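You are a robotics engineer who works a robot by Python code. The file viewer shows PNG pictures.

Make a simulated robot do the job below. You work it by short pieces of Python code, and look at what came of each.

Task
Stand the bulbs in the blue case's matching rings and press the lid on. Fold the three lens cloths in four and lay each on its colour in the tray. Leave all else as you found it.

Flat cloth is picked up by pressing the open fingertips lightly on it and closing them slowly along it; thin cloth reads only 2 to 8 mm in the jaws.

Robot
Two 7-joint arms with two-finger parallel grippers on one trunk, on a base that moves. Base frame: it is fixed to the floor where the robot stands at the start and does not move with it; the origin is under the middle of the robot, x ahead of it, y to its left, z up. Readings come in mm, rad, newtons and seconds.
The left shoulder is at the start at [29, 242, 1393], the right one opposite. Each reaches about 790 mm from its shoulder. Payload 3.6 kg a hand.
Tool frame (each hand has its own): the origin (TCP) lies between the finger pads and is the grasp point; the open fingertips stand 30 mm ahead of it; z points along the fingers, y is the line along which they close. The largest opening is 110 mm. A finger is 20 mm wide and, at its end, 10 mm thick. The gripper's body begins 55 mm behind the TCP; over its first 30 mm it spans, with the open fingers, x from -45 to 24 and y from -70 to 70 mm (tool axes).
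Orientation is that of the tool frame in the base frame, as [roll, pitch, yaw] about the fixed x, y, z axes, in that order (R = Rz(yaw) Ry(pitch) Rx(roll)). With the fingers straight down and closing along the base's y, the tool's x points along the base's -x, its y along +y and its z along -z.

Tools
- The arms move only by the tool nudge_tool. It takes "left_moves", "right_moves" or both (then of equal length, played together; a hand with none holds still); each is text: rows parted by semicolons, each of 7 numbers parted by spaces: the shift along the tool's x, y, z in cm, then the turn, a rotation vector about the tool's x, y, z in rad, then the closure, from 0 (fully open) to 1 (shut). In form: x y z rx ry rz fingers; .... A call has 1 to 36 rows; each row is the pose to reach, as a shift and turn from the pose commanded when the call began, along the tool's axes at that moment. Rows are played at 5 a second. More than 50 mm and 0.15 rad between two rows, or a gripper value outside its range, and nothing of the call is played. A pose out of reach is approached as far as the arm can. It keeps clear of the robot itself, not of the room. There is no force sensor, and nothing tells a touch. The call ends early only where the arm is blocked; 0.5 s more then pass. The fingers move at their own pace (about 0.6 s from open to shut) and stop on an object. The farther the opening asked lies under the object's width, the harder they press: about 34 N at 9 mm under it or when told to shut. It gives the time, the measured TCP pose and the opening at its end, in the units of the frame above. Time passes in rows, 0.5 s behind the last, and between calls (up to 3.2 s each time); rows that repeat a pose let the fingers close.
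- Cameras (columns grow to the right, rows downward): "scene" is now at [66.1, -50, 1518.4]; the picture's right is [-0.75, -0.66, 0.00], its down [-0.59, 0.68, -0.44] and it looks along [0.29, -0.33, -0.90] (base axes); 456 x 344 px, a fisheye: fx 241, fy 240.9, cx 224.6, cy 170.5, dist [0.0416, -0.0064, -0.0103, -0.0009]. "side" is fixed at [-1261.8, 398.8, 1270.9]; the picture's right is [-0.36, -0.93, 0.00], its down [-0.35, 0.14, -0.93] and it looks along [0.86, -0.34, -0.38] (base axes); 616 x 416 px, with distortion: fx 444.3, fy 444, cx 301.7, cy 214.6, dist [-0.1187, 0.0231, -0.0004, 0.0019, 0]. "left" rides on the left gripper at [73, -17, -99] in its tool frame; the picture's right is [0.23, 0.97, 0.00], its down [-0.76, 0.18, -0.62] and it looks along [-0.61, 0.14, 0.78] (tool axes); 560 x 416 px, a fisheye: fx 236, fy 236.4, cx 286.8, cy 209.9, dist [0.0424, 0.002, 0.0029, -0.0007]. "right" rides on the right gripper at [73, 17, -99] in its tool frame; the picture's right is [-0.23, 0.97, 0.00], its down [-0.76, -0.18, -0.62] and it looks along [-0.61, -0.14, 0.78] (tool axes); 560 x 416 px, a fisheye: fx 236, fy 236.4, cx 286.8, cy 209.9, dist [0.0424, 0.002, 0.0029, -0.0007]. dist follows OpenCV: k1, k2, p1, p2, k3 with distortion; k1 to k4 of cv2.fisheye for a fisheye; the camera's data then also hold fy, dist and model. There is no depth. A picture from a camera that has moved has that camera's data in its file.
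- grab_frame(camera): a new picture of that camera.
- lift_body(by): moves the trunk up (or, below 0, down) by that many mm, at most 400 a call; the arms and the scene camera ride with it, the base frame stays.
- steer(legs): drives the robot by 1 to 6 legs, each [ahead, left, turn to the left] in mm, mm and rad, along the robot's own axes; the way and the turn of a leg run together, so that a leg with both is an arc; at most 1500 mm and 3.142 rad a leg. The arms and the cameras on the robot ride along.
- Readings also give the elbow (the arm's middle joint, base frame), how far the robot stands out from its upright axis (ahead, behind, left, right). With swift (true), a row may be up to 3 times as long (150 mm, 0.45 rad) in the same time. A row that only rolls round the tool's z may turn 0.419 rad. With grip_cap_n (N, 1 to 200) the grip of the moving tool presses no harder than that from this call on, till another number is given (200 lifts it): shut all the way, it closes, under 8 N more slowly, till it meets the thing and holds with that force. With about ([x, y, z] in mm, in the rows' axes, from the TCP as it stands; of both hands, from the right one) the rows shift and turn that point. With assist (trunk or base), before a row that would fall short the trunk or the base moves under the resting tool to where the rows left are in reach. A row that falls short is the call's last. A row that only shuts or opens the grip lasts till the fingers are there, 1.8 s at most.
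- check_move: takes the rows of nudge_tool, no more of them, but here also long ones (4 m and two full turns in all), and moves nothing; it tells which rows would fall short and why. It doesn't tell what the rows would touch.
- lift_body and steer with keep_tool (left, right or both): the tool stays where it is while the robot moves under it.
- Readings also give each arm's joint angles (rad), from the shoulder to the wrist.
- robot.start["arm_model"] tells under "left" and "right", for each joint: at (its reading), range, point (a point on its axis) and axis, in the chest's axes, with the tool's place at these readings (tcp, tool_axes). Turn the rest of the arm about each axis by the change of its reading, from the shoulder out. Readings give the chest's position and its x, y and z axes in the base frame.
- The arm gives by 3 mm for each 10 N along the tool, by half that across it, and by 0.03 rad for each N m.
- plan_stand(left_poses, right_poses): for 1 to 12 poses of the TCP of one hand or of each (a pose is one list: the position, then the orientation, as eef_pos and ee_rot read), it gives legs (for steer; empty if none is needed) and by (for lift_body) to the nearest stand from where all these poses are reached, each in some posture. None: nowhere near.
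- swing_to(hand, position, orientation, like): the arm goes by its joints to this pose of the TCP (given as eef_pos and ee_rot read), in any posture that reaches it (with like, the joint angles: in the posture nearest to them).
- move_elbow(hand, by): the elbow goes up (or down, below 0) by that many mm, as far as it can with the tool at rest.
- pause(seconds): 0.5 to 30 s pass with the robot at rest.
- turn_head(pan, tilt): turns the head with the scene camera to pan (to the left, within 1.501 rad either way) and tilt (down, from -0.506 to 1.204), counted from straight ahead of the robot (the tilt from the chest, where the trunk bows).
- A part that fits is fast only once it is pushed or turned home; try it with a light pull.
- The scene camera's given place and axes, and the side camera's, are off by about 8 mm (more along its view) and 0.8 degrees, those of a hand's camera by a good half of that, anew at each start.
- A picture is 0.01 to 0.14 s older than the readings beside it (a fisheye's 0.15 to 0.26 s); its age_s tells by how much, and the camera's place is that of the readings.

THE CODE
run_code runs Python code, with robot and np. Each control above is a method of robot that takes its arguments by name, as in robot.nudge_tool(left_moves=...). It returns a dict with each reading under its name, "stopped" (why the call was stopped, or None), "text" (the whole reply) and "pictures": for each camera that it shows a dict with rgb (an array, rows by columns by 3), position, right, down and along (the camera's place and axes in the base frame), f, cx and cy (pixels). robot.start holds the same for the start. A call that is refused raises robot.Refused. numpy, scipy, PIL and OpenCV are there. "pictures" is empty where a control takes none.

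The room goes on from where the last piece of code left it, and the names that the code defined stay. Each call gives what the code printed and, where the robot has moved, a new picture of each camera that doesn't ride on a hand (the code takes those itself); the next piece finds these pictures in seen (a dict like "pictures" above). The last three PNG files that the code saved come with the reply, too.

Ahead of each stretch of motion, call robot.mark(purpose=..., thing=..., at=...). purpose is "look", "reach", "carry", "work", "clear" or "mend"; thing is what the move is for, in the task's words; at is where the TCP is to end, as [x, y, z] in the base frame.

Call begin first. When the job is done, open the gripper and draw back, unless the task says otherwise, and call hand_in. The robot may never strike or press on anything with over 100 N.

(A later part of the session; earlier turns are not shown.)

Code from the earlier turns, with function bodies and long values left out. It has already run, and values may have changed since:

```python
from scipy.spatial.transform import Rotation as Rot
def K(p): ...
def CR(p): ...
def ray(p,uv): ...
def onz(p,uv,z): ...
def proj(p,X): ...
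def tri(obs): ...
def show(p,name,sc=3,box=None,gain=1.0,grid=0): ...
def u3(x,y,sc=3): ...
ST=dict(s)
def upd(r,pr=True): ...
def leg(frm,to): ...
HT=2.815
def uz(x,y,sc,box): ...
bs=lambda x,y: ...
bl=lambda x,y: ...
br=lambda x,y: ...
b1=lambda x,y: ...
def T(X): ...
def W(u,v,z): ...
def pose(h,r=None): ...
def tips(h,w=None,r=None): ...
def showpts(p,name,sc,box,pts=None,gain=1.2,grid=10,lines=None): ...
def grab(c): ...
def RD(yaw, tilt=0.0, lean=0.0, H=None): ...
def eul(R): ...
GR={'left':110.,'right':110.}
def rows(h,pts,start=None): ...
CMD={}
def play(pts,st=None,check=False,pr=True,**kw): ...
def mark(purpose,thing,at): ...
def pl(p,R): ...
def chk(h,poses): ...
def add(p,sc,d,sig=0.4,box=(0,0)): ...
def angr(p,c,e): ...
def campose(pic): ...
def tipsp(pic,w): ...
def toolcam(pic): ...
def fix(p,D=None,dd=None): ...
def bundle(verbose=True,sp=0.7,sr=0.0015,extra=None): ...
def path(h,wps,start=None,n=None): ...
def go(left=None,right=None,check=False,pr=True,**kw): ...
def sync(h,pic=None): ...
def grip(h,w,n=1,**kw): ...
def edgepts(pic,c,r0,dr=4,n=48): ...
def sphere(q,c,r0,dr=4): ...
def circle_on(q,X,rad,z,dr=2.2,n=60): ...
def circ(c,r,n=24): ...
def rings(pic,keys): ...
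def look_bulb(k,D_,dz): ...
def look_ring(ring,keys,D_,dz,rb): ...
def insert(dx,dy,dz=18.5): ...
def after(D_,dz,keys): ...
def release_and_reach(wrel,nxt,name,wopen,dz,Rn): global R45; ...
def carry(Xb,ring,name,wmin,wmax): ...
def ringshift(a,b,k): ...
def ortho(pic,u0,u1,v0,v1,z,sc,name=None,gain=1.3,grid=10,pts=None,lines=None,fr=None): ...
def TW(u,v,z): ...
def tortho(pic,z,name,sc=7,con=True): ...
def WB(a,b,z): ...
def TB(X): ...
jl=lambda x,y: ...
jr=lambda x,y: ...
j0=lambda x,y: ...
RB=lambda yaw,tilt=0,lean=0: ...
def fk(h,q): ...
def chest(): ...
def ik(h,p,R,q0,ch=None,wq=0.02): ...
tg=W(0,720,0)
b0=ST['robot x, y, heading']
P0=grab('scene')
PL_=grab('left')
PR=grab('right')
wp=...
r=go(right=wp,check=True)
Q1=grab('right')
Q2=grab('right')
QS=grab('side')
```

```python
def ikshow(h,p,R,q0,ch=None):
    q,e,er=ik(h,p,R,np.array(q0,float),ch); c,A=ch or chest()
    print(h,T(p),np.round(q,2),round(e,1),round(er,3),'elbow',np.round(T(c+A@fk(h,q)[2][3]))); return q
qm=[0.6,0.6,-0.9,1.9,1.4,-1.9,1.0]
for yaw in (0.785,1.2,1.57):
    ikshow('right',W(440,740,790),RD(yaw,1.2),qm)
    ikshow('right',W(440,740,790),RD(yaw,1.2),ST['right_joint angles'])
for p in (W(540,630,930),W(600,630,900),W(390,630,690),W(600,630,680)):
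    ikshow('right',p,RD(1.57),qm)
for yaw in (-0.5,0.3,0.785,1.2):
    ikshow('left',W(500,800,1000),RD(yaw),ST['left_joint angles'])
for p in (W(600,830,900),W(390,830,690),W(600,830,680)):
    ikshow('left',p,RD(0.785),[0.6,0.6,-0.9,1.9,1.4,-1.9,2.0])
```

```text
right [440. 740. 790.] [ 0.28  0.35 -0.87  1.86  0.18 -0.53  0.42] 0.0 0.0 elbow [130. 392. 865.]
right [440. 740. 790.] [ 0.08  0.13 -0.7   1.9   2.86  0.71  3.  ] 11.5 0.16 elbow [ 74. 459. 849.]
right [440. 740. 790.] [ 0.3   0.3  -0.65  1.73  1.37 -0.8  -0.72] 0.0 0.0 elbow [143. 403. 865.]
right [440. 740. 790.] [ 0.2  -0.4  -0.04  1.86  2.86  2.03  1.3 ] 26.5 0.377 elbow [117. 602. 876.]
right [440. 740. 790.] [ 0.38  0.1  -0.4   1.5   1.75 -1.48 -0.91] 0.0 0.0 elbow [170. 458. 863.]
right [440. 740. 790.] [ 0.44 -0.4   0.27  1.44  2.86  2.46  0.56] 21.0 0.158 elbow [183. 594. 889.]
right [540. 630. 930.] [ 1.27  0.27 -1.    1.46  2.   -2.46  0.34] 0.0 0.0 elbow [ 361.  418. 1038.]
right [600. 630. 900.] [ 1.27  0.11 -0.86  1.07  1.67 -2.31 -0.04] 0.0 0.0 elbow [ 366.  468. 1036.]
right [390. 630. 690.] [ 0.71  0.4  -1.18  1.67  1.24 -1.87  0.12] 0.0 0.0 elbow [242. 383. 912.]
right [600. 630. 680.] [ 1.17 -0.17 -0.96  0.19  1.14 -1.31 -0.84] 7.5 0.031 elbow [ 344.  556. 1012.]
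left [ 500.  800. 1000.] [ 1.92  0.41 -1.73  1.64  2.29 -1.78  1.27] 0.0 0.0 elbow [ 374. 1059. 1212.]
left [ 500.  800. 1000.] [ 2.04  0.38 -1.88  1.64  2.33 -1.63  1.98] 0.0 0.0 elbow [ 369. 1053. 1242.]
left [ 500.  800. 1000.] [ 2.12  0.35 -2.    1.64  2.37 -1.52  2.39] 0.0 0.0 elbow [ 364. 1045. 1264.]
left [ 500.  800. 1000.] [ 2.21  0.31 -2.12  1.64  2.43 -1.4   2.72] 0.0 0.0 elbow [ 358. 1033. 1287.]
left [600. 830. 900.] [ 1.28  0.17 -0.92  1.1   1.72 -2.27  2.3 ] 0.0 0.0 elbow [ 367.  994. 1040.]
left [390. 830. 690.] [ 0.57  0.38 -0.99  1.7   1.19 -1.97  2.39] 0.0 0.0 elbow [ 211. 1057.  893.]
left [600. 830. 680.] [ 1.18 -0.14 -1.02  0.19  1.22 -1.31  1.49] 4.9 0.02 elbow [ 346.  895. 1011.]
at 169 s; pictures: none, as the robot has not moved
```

```python
mark("carry","orange lens cloth",W(560,820,975))
wp=[dict(p=W(560,820,1050),R=RD(1.0),om=0.135,v=30),dict(t=1)]
r=go(left=wp,check=True)
if 'every row' in r['text']:
    go(left=wp)
    mark("reach","orange lens cloth's second corner",W(478,690,790))
    r=upd(robot.lift_body(by=-75))
    q=ikshow('right',W(478,690,790),RD(1.0,1.1),[0.5,0.4,-0.8,1.7,1.2,-1.2,0.0])
    r=upd(robot.swing_to(hand='right',position=[float(a) for a in W(478,690,790)],orientation=eul(RD(1.0,1.1)),like=[float(a) for a in q])); print(r['text'])
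    R0_=grab('scene');RL_=grab('left');RR_=grab('right');RS=grab('side')
    sync('left',RL_);sync('right',RR_)
    show(R0_,'s.png',3,gain=1.2);show(RL_,'l.png',5,box=(180,20,400,220),gain=1.2,grid=10);show(RR_,'r.png',3,gain=1.2,grid=20)
```

```text
21 rows: every row is in reach
t 173.0 left at [ 560.137  817.198 1050.8  ] err [ 0.137 -2.802  0.8  ] roterr [ 0.091 -0.287 -0.034] w 1.9 stop None
t 174.0 stop the arm was blocked (arm near the robot's body); the commanded pose is now the measured one L [-792.2, -596.6, 1033.8] [3.139, 0.006, 0.668] 1.9 R [-644.3, -226.0, 844.9] [3.136, 0.743, -0.227] 50.2 base [-230.0, -680.8, 2.815]
right [478. 690. 790.] [ 0.37  0.41 -0.67  1.81  1.08 -0.76 -0.29] 0.0 0.0 elbow [159. 369. 867.]
t 177.6 stop None L [-794.5, -595.5, 1032.2] [3.137, 0.002, 0.667] 1.9 R [-673.7, -501.6, 790.4] [-3.136, 1.099, 0.674] 50.2 base [-230.4, -680.6, 2.815]
t: 177.6
left_eef_pos: [-794.5, -595.5, 1032.2]
left_ee_rot: [3.137, 0.002, 0.667]
left_grip_width: 1.9
left_joint angles: [2.15, 0.312, -1.963, 1.353, 2.519, -1.7, 2.443]
left_elbow: [-682.8, -860.5, 1253.6]
right_eef_pos: [-673.7, -501.6, 790.4]
right_ee_rot: [-3.136, 1.099, 0.674]
right_grip_width: 50.2
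right_joint angles: [0.361, 0.415, -0.66, 1.831, 1.066, -0.777, -0.274]
right_elbow: [-266.6, -297.2, 865.8]
trunk travel left (down, up): [-265.0, 498.0]
robot x, y, heading: [-230.4, -680.6, 2.815]
stands out: [623.0, 324.0, 388.0, 425.0]
chest position: [-292.2, -662.9, 1151.7]
chest axes: [[-0.9313, 0.3161, -0.1811], [-0.3214, -0.9469, 0.0001], [-0.1715, 0.0583, 0.9835]]
head pan, tilt: [0.002, 0.852]
at 178 s; pictures: scene, side, s.png, l.png, r.png
```

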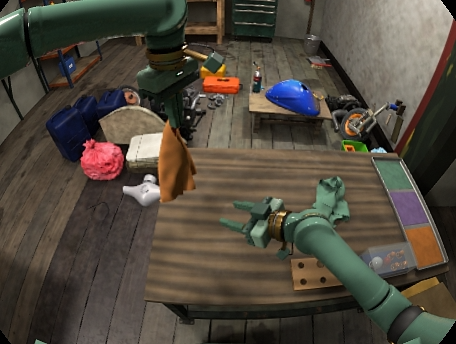

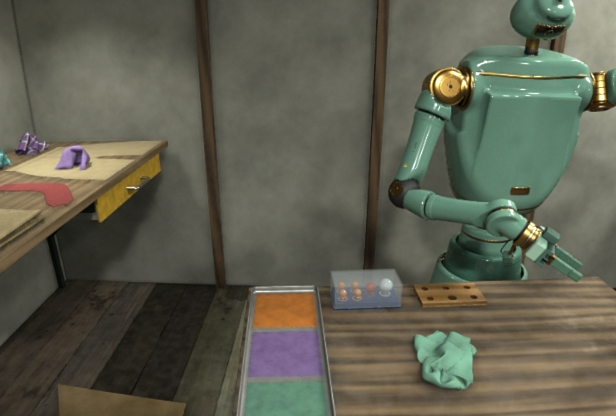

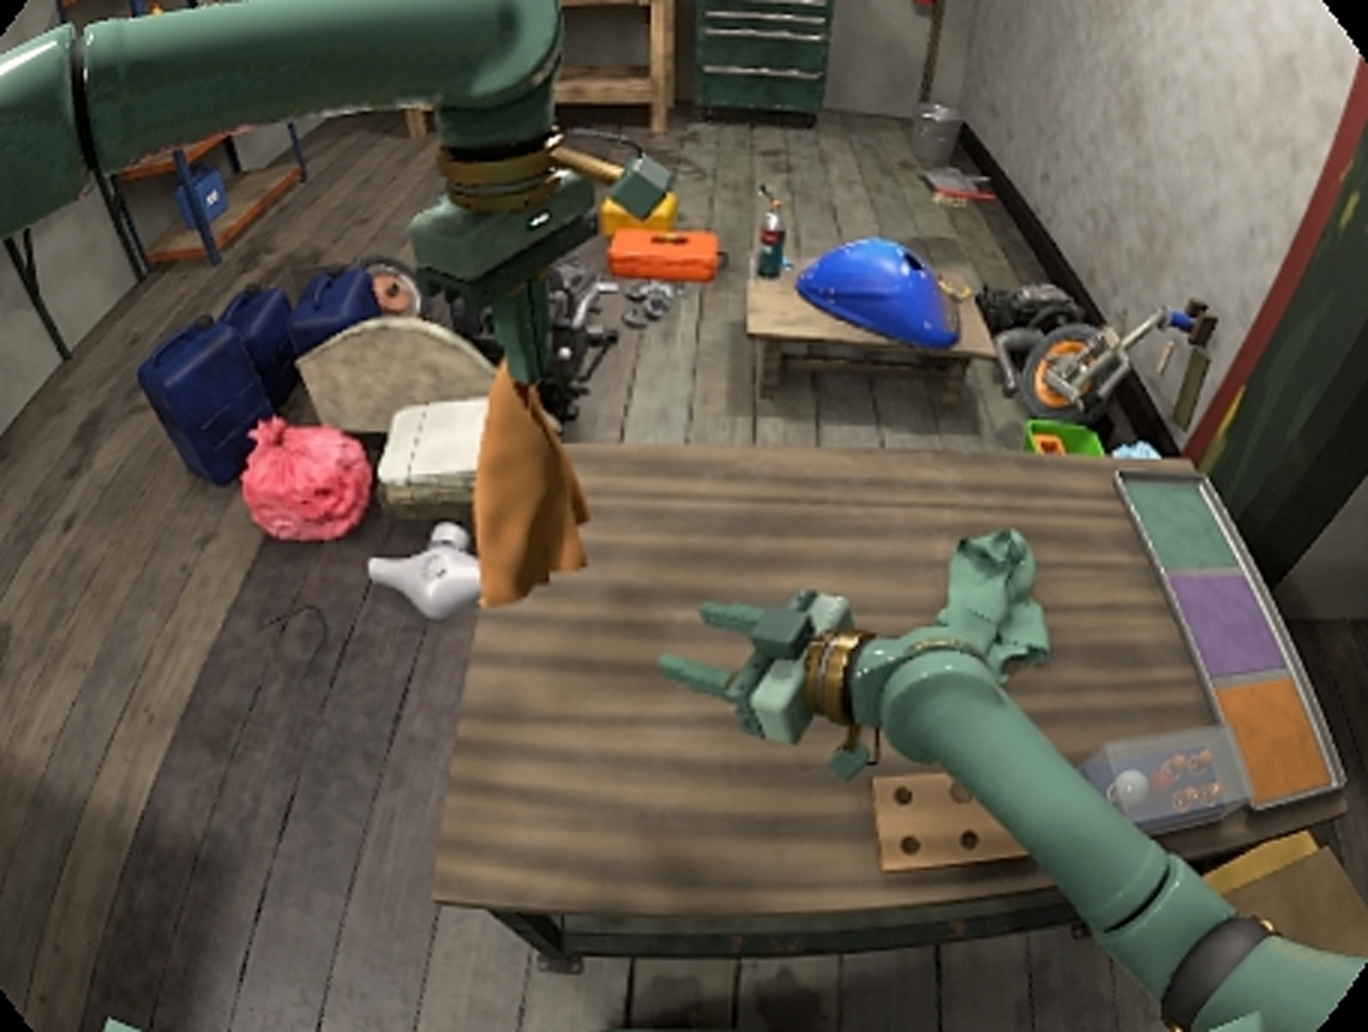

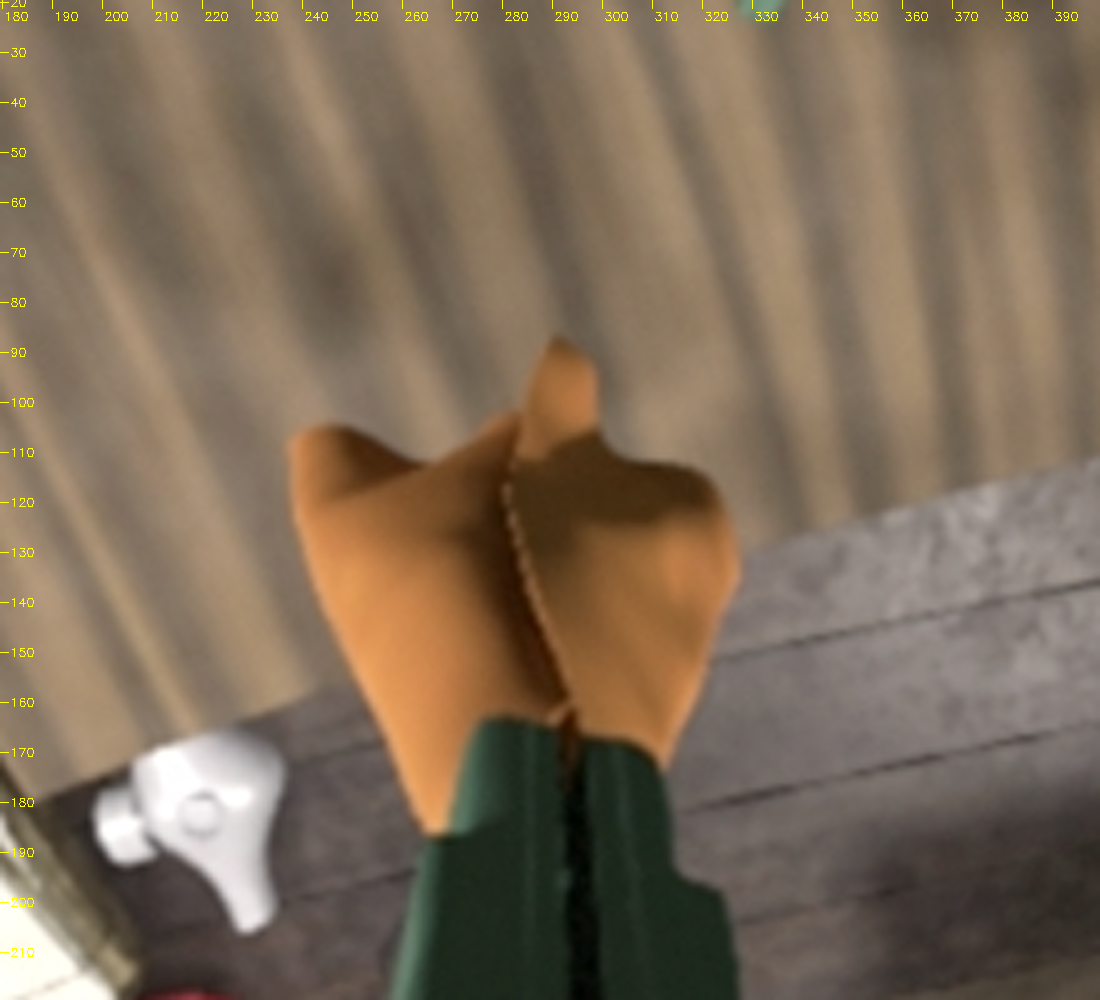

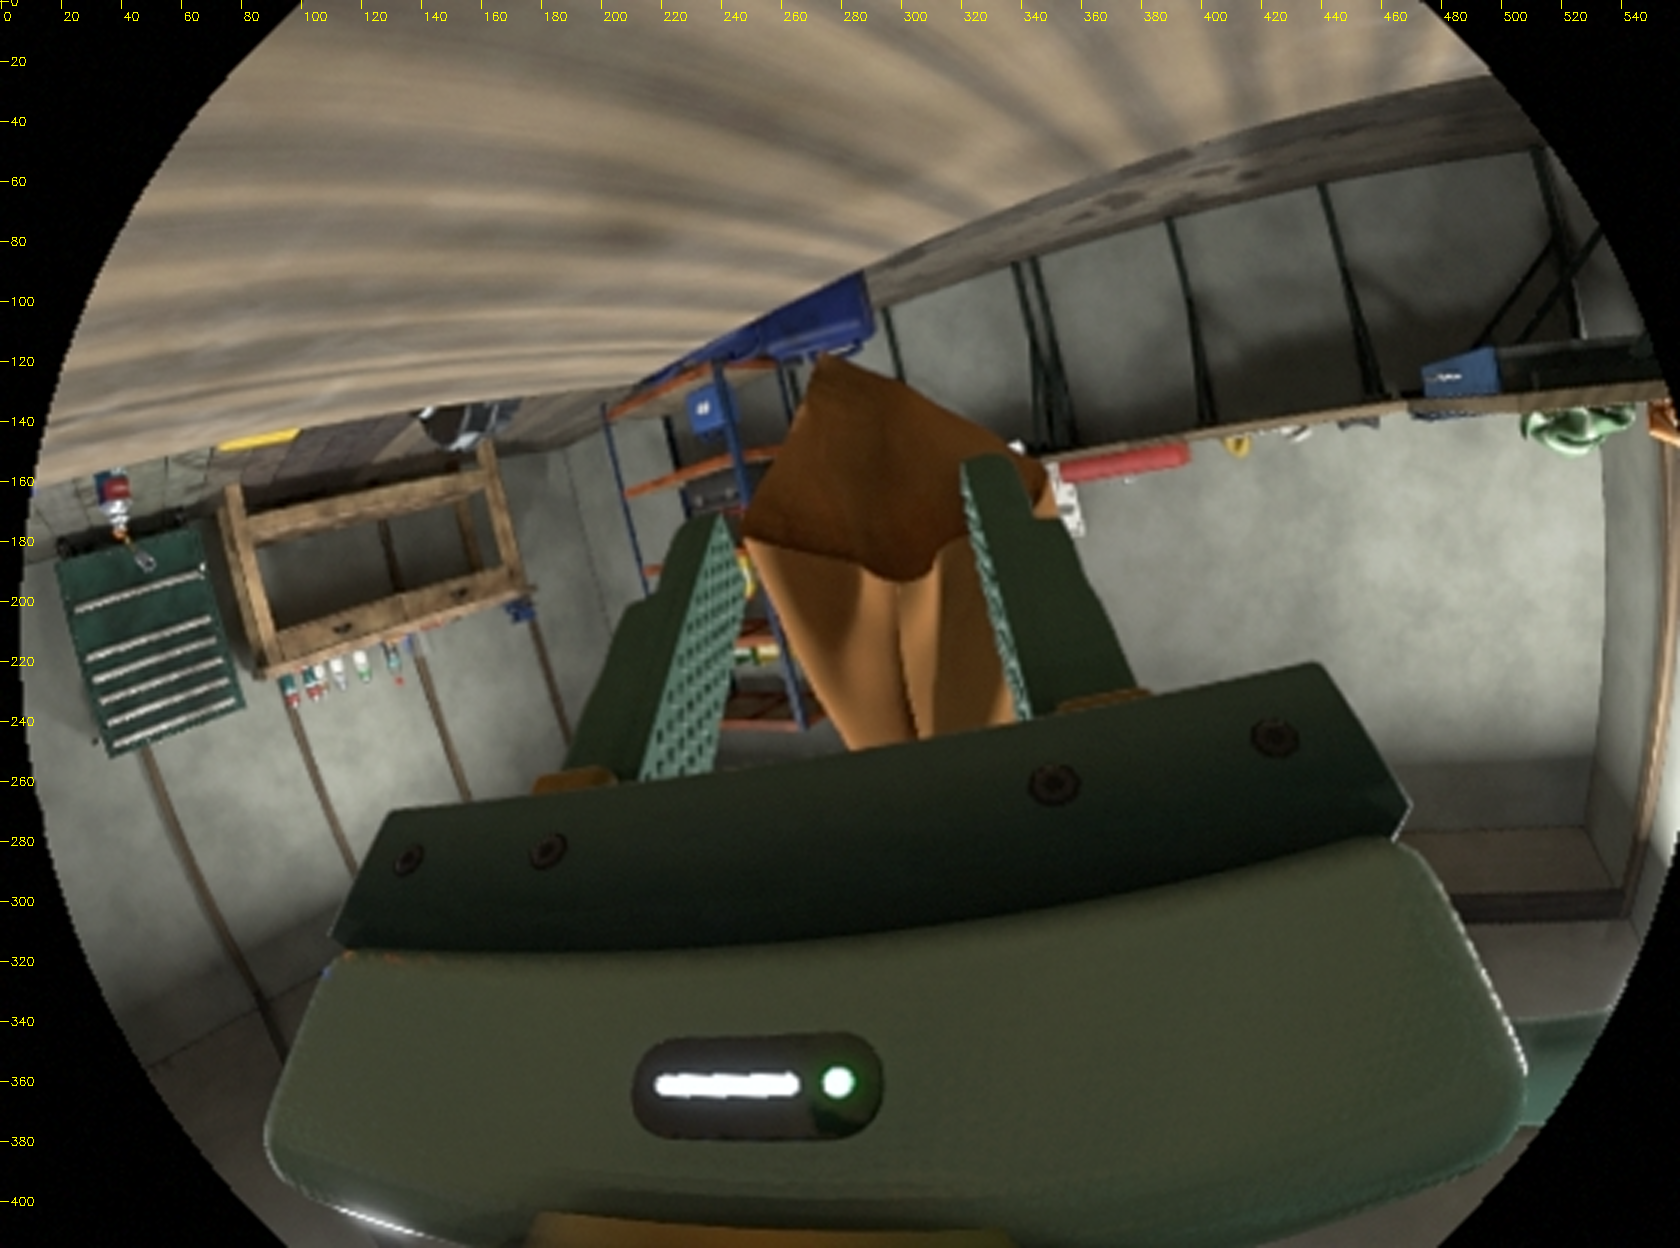

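```python
show(RR_,'r.png',11,box=(240,140,350,250),gain=1.7,grid=10);show(R0_,'s.png',12,box=(145,110,215,210),gain=1.4,grid=10);show(RL_,'l.png',12,box=(250,75,335,175),gain=1.5,grid=10)
X,e=tri([(fix(RL_),(291.5,87)),(fix(RR_),(300,193))]); print(T(X),e,proj(fix(R0_),X))
X,e=tri([(fix(R0_),(161,202)),(fix(RR_),(273,118))]); print(T(X),e,proj(fix(RL_),X))
X,e=tri([(fix(RL_),(241,106)),(fix(RR_),(248,179))]); print(T(X),e,proj(fix(R0_),X))
```

```text
[547.168 798.421 801.154] [0.815890437272289, 0.8158904372722249] [[193.378 189.758]]
[615.104 903.408 681.482] [27.294544488588798, 27.29454448858866] [[276.09  139.057]]
[627.676 801.994 776.045] [0.5209477968690737, 0.5209477968691442] [[195.176 172.388]]
at 178 s; pictures: r.png, s.png, l.png
```

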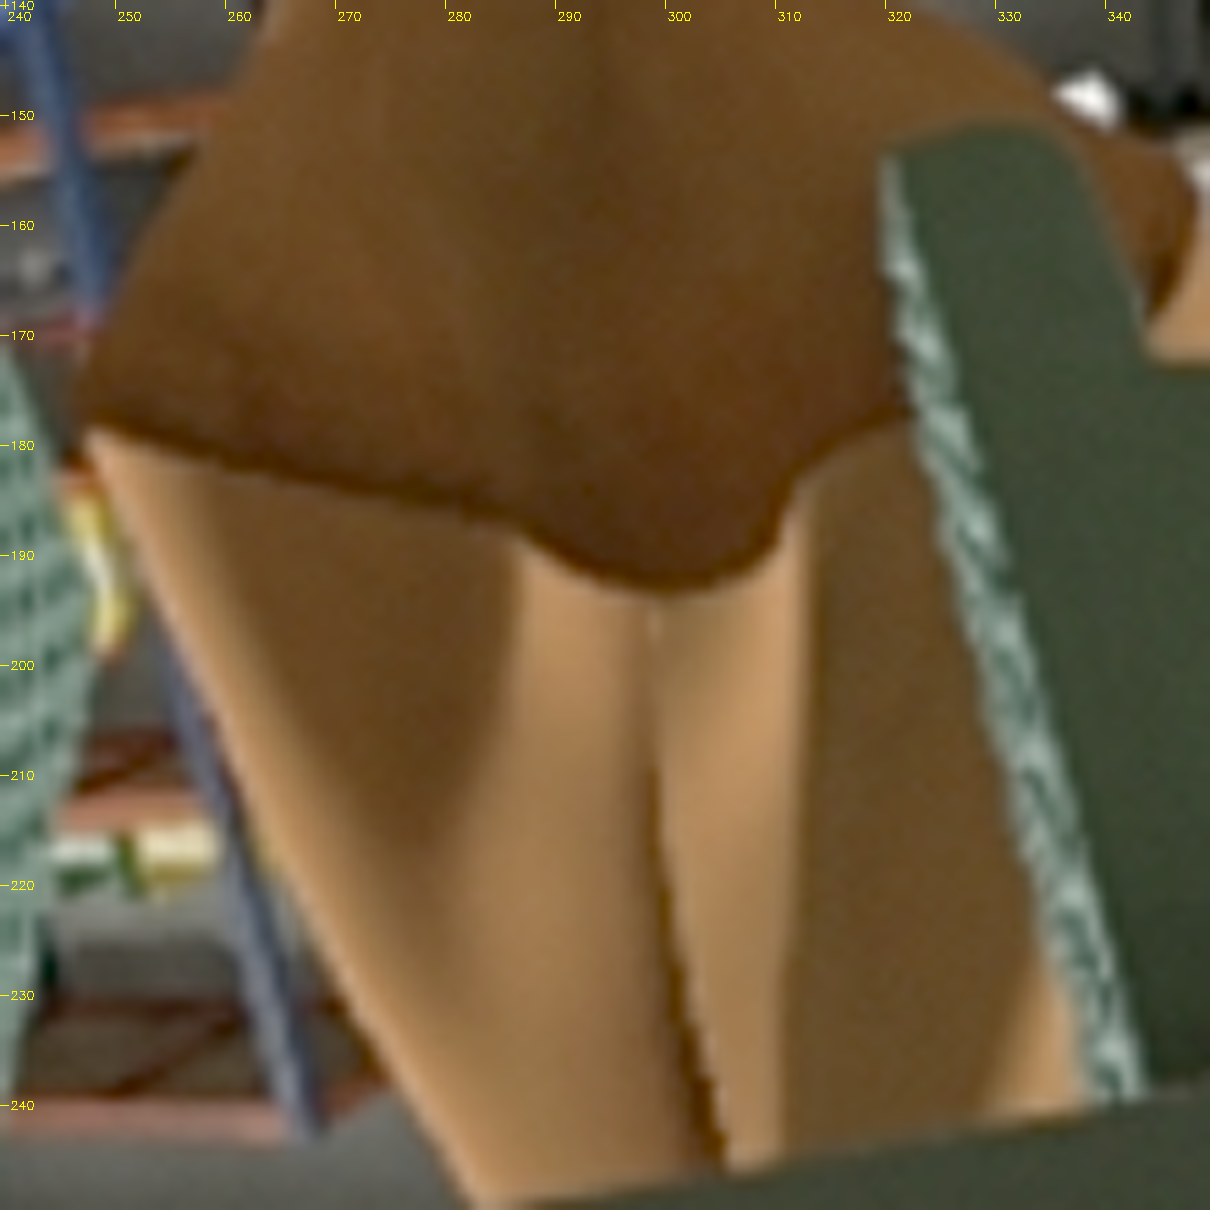

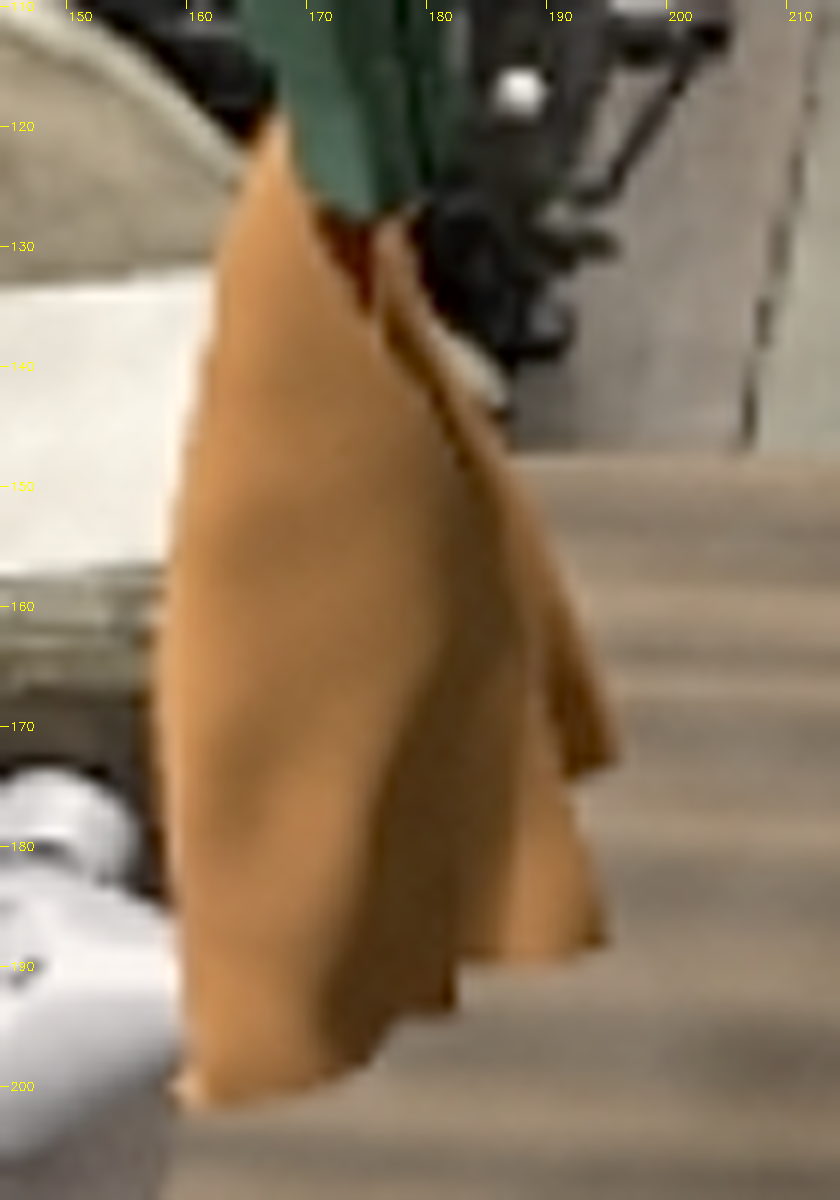

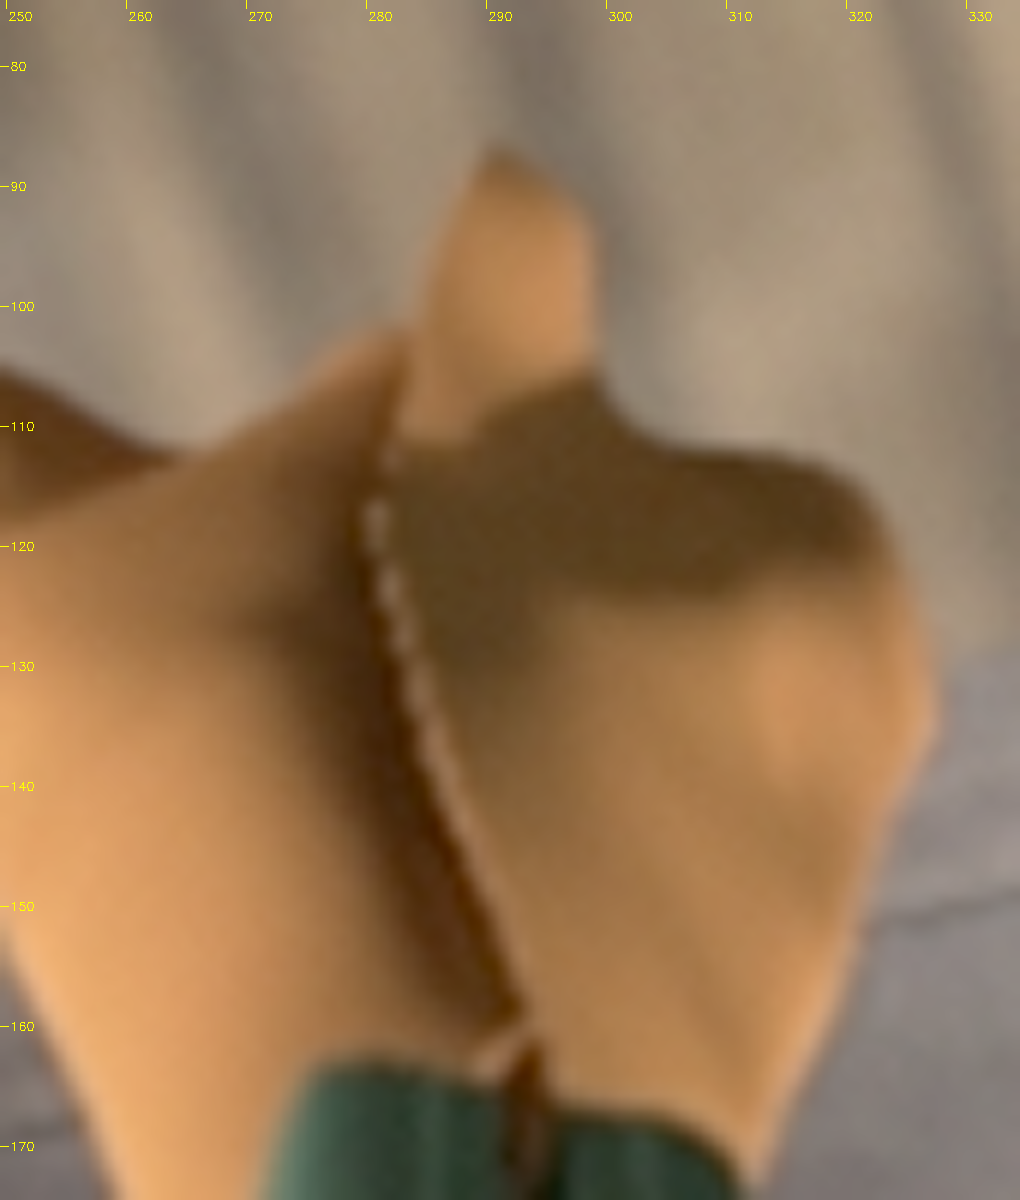

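```python
def epi(pa,uva,pb,zs):
    for z in zs:
        X=onz(fix(pa),[uva],z)[0]; print('  ',np.round(T(X),1),[np.round(proj(fix(p),X)[0],1) for p in pb])
for uv in [(291.5,87),(298,93),(299.5,106),(283,102),(277,103),(266,112),(320,115)]:
    print(uv); epi(RL_,uv,[RR_,R0_],[780,795,810,825])
```

```text
(291.5, 87)
   [548.5 801.2 780. ] [array([295.8, 173.6]), array([193.2, 194.1])]
   [548.  798.9 795. ] [array([297.7, 187.5]), array([193.5, 190.9])]
   [547.5 796.6 810. ] [array([299.6, 201.5]), array([193.8, 187.6])]
   [547.  794.3 825. ] [array([301.5, 215.5]), array([194.1, 184.1])]
(298, 93)
   [542.7 812.5 780. ] [array([306. , 171.3]), array([188.7, 195.9])]
   [542.5 809.7 795. ] [array([307.4, 185. ]), array([189.1, 192.6])]
   [542.2 807.  810. ] [array([308.9, 198.9]), array([189.5, 189.2])]
   [542.  804.2 825. ] [array([310.3, 212.7]), array([190. , 185.7])]
(299.5, 106)
   [546.9 831.6 780. ] [array([312. , 169.4]), array([181.7, 194.6])]
   [546.5 828.  795. ] [array([313.1, 182.4]), array([182.3, 191.3])]
   [546.1 824.4 810. ] [array([314.3, 195.5]), array([182.9, 188. ])]
   [545.6 820.8 825. ] [array([315.3, 208.8]), array([183.5, 184.5])]
(283, 102)
   [567.5 817.9 780. ] [array([291.4, 173.5]), array([187.5, 188.4])]
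   [566.2 814.9 795. ] [array([293.4, 186.3]), array([188. , 185.4])]
   [564.8 811.9 810. ] [array([295.3, 199.2]), array([188.4, 182.2])]
   [563.5 808.9 825. ] [array([297.2, 212.2]), array([188.9, 178.9])]
(277, 103)
   [576.1 816.3 780. ] [array([285. , 174.7]), array([188.4, 185.8])]
   [574.5 813.3 795. ] [array([287.2, 187.3]), array([188.8, 182.9])]
   [572.8 810.4 810. ] [array([289.3, 199.9]), array([189.2, 179.8])]
   [571.1 807.5 825. ] [array([291.5, 212.7]), array([189.7, 176.6])]
(266, 112)
   [596.2 823.3 780. ] [array([276.6, 176. ]), array([186.6, 180.1])]
   [593.6 820.1 795. ] [array([278.9, 187.7]), array([187. , 177.3])]
   [591.1 816.8 810. ] [array([281.2, 199.7]), array([187.5, 174.5])]
   [588.5 813.6 825. ] [array([283.6, 211.8]), array([188. , 171.5])]
(320, 115)
   [522.4 854.5 780. ] [array([338.9, 164.1]), array([172.1, 202.2])]
   [523.  849.9 795. ] [array([339.1, 177. ]), array([172.9, 198.7])]
   [523.6 845.3 810. ] [array([339.1, 190.2]), array([173.7, 195.1])]
   [524.3 840.7 825. ] [array([339.1, 203.5]), array([174.6, 191.3])]
at 178 s; pictures: none, as the robot has not moved
```

```python
Rg=RD(1.38,1.2); tip=W(545.5,811,812); tg=tip-30*Rg[:,2]
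mark("reach","orange lens cloth's second corner",tg)
wp=[dict(p=tg-55*Rg[:,2],R=Rg,w=30,v=20),dict(p=tg-22*Rg[:,2],v=12),dict(t=1)]
r=go(right=wp,check=True)
if 'every row' in r['text']:
    go(right=wp)
    a=grab('right');b=grab('left');c=grab('scene')
    show(a,'r.png',7,box=(210,100,370,250),gain=1.6,grid=10);show(b,'l.png',8,box=(230,20,360,175),gain=1.4,grid=10);show(c,'s.png',9,box=(145,140,265,230),gain=1.4,grid=10)
```

```text
10 rows: every row is in reach
t 179.7 right at [537.817 763.71  835.4  ] err [1.508 0.297 4.557] roterr [-0.257 -0.115 -0.157] w 29.6 stop None
at 180 s; pictures: scene, side, r.png, l.png, s.png
```

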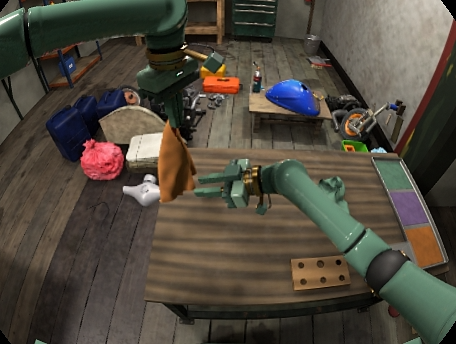

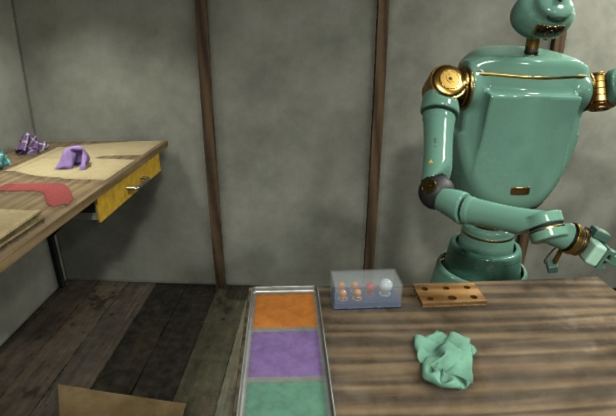

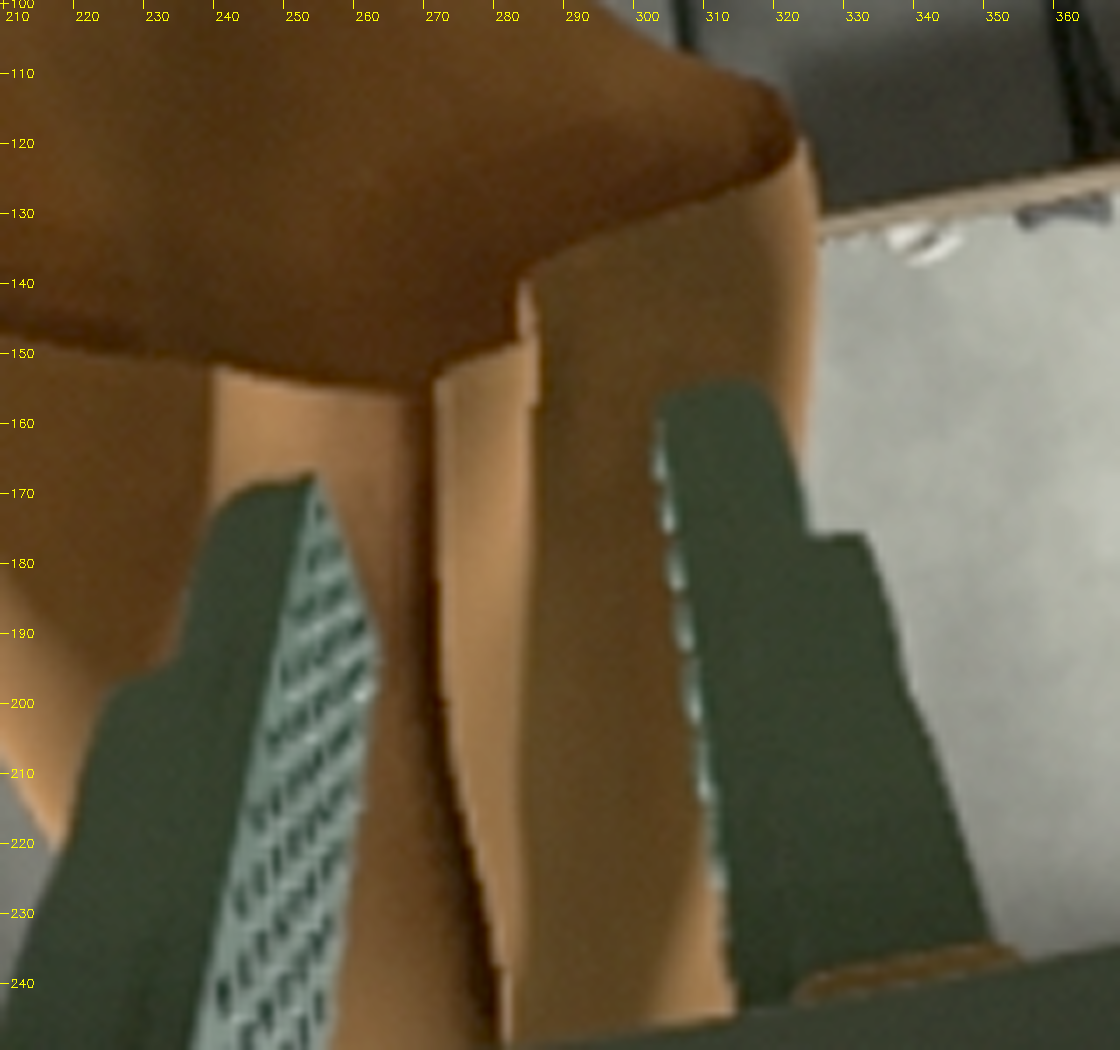

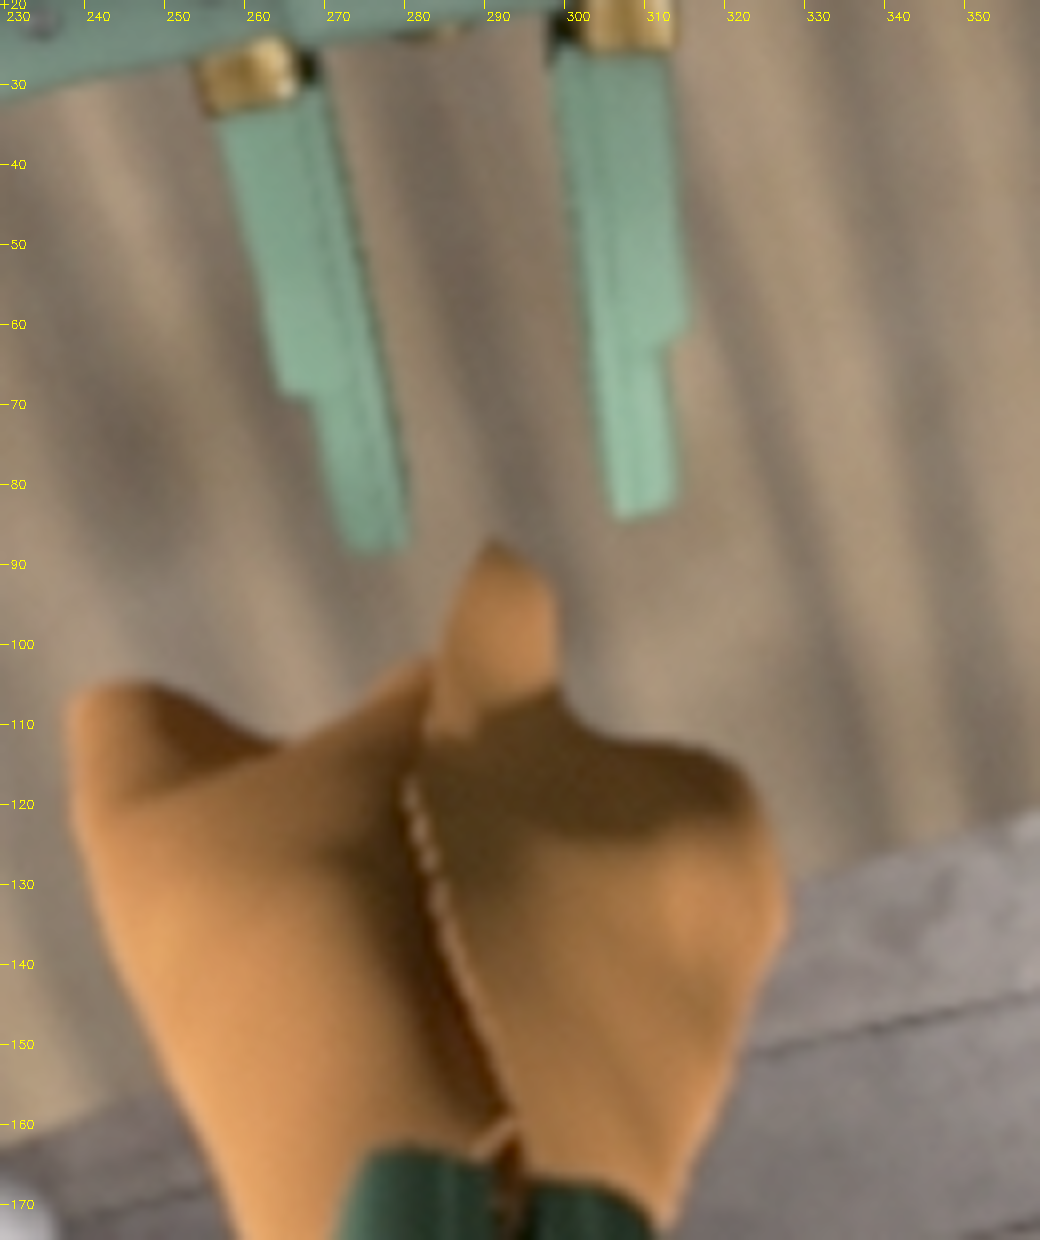

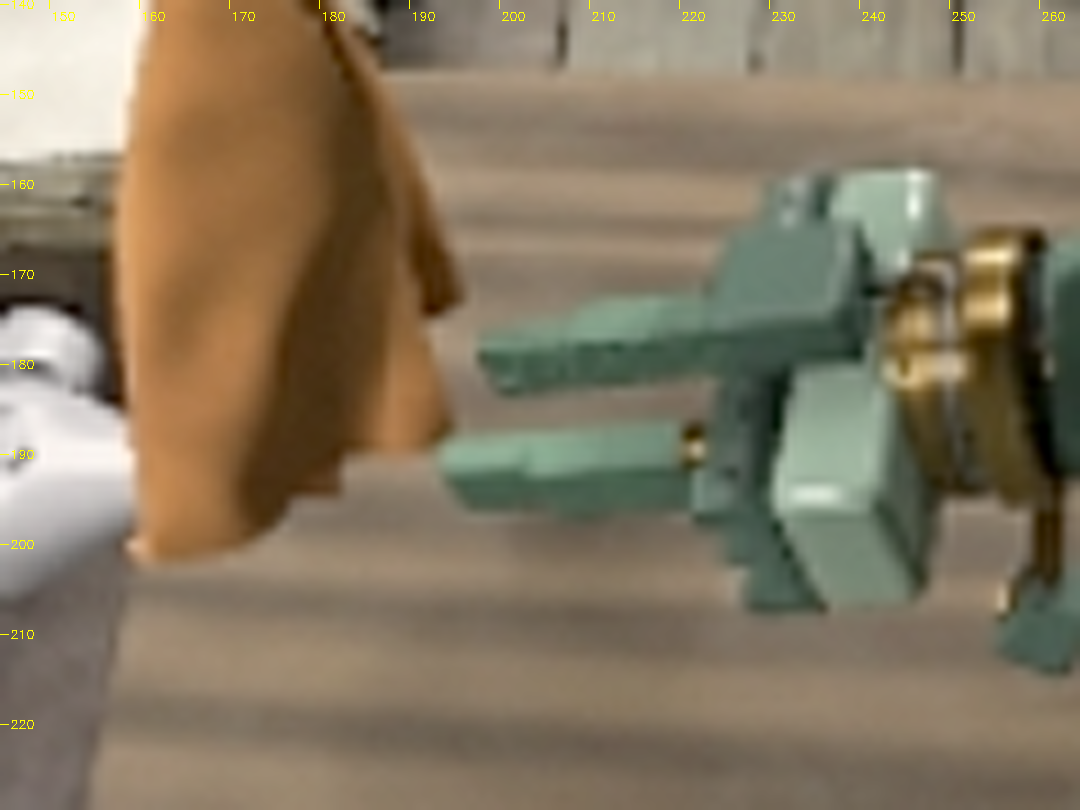

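```python
X,e=tri([(fix(a),(272,153.5)),(fix(b),(291.3,87))]); p,R=campose(a); Xt=R.T@(X-p); print(T(X),e,Xt)
X2,e=tri([(fix(a),(284,148.5)),(fix(b),(298,93))]); print(T(X2),e,R.T@(X2-p))
want=np.array([6.,-2.,15.])
d=np.clip(Xt-want,-35,35); print(d)
tg=CMD['right'][0]+Rg@d
go(right=[dict(p=CMD['right'][0]+Rg@np.array([d[0],d[1],4]),v=8,sm=1),dict(p=tg,v=8),dict(t=.5)])
a=grab('right');b=grab('left')
show(a,'r.png',7,box=(210,100,370,250),gain=1.6,grid=10);show(b,'l.png',8,box=(230,20,360,175),gain=1.4,grid=10)
```

```text
[548.569 796.752 807.32 ] [0.5546443807170645, 0.5546443807170182] [11.086 -3.879 41.224]
[543.03  807.53  806.176] [0.5872623222733633, 0.5872623222733194] [ 8.728  3.577 50.553]
[ 5.086 -1.879 26.224]
t 181.0 right at [542.58  785.806 817.7  ] err [0.14 0.56 1.1 ] roterr [-0.257 -0.115 -0.157] w 29.6 stop None
at 181 s; pictures: scene, side, r.png, l.png
```

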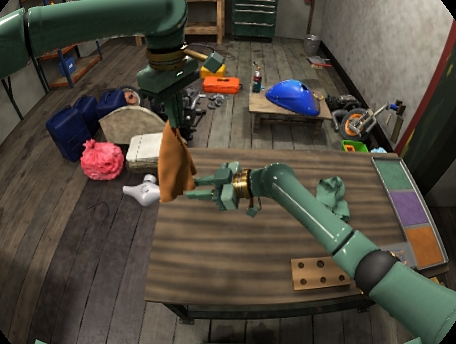

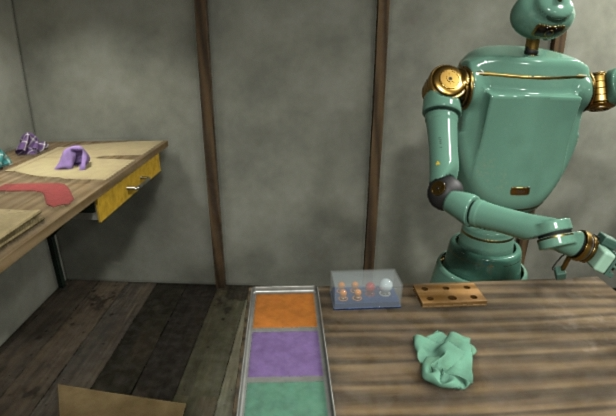

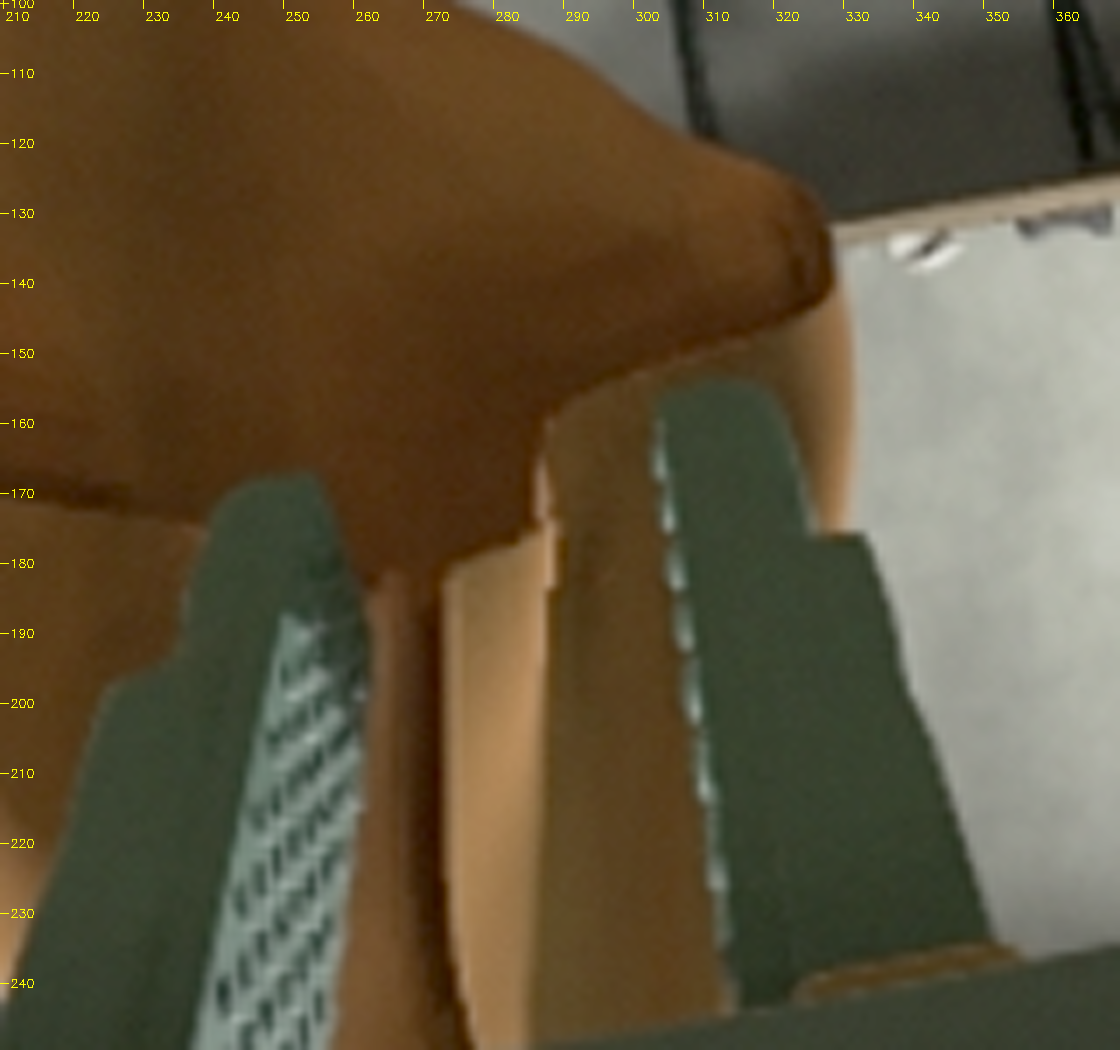

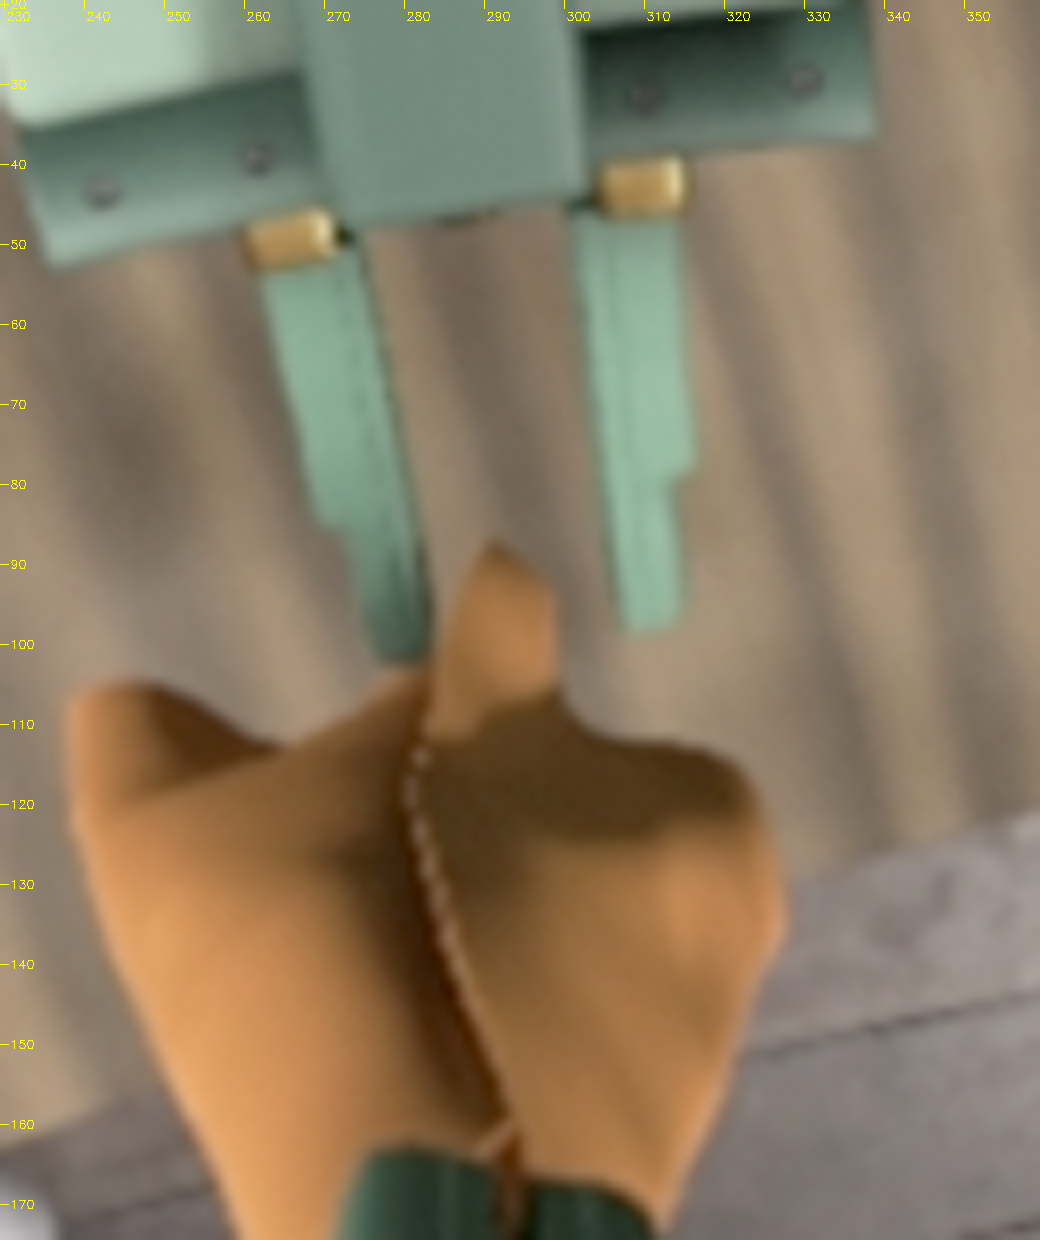

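```python
grip('right',0,grip_cap_n=30)
def tipof(h): return CMD[h][0]+30*CMD[h][1][:,2]
def ease(t): return t*t*(3-2*t)
def slerpR(R0,R1,t): return R0@Rot.from_rotvec(Rot.from_matrix(R0.T@R1).as_rotvec()*t).as_matrix()
def two_arc(Lt,Rt,RLn,RRn,n,hold=2):
    L0,R0=tipof('left'),tipof('right'); d0=R0-L0; d1=Rt-Lt; l0,l1=np.linalg.norm(d0),np.linalg.norm(d1)
    ax=np.cross(d0,d1); ang=np.arctan2(np.linalg.norm(ax),d0@d1); ax/=np.linalg.norm(ax)
    pts={'left':[],'right':[]}
    for i in list(range(1,n+1))+[n]*hold:
        t=ease(i/n); L=L0+(Lt-L0)*t; l=(l0+(l1-l0)*t)-12*np.sin(np.pi*t)
        Rr=L+Rot.from_rotvec(ax*ang*t).apply(d0/l0)*l
        Ra=slerpR(CMD['left'][1],RLn,t);Rb=slerpR(CMD['right'][1],RRn,t)
        pts['left'].append((L-30*Ra[:,2],Ra,GR['left']));pts['right'].append((Rr-30*Rb[:,2],Rb,GR['right']))
    return pts
print(np.linalg.norm(tipof('left')-tipof('right')))
pts=two_arc(W(550,828,900),W(550,643,900),RD(1.3),RD(1.57),15)
r=play(pts,dict(CMD),check=True)
if 'every row' in r['text'] and ST['right_grip_width']>0.3:
    mark("work","orange lens cloth",W(550,643,930))
    play(pts,dict(CMD))
    a=grab('right');b=grab('left');c=grab('scene');d=grab('side')
    show(a,'r.png',3,box=(130,0,450,260),gain=1.4);show(b,'l.png',3,box=(130,0,450,260),gain=1.4);show(c,'s.png',6,box=(130,90,330,270),gain=1.4,grid=10)
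```

```text
t 182.2 right at [542.991 785.84  817.8  ] err [0.551 0.593 1.2  ] roterr [-0.265 -0.057 -0.116] w 1.7 stop None
196.56480810883477
17 rows: every row is in reach
t 186.4 left at [550.506 827.239 931.9  ] err [ 0.506 -0.761  1.9  ] roterr [-0.206  0.057  0.138] w 1.9 stop None
t 186.4 right at [550.574 643.446 929.6  ] err [ 0.574  0.446 -0.4  ] roterr [-0.034 -0.114 -0.378] w 1.6 stop None
at 186 s; pictures: scene, side, r.png, l.png, s.png
```

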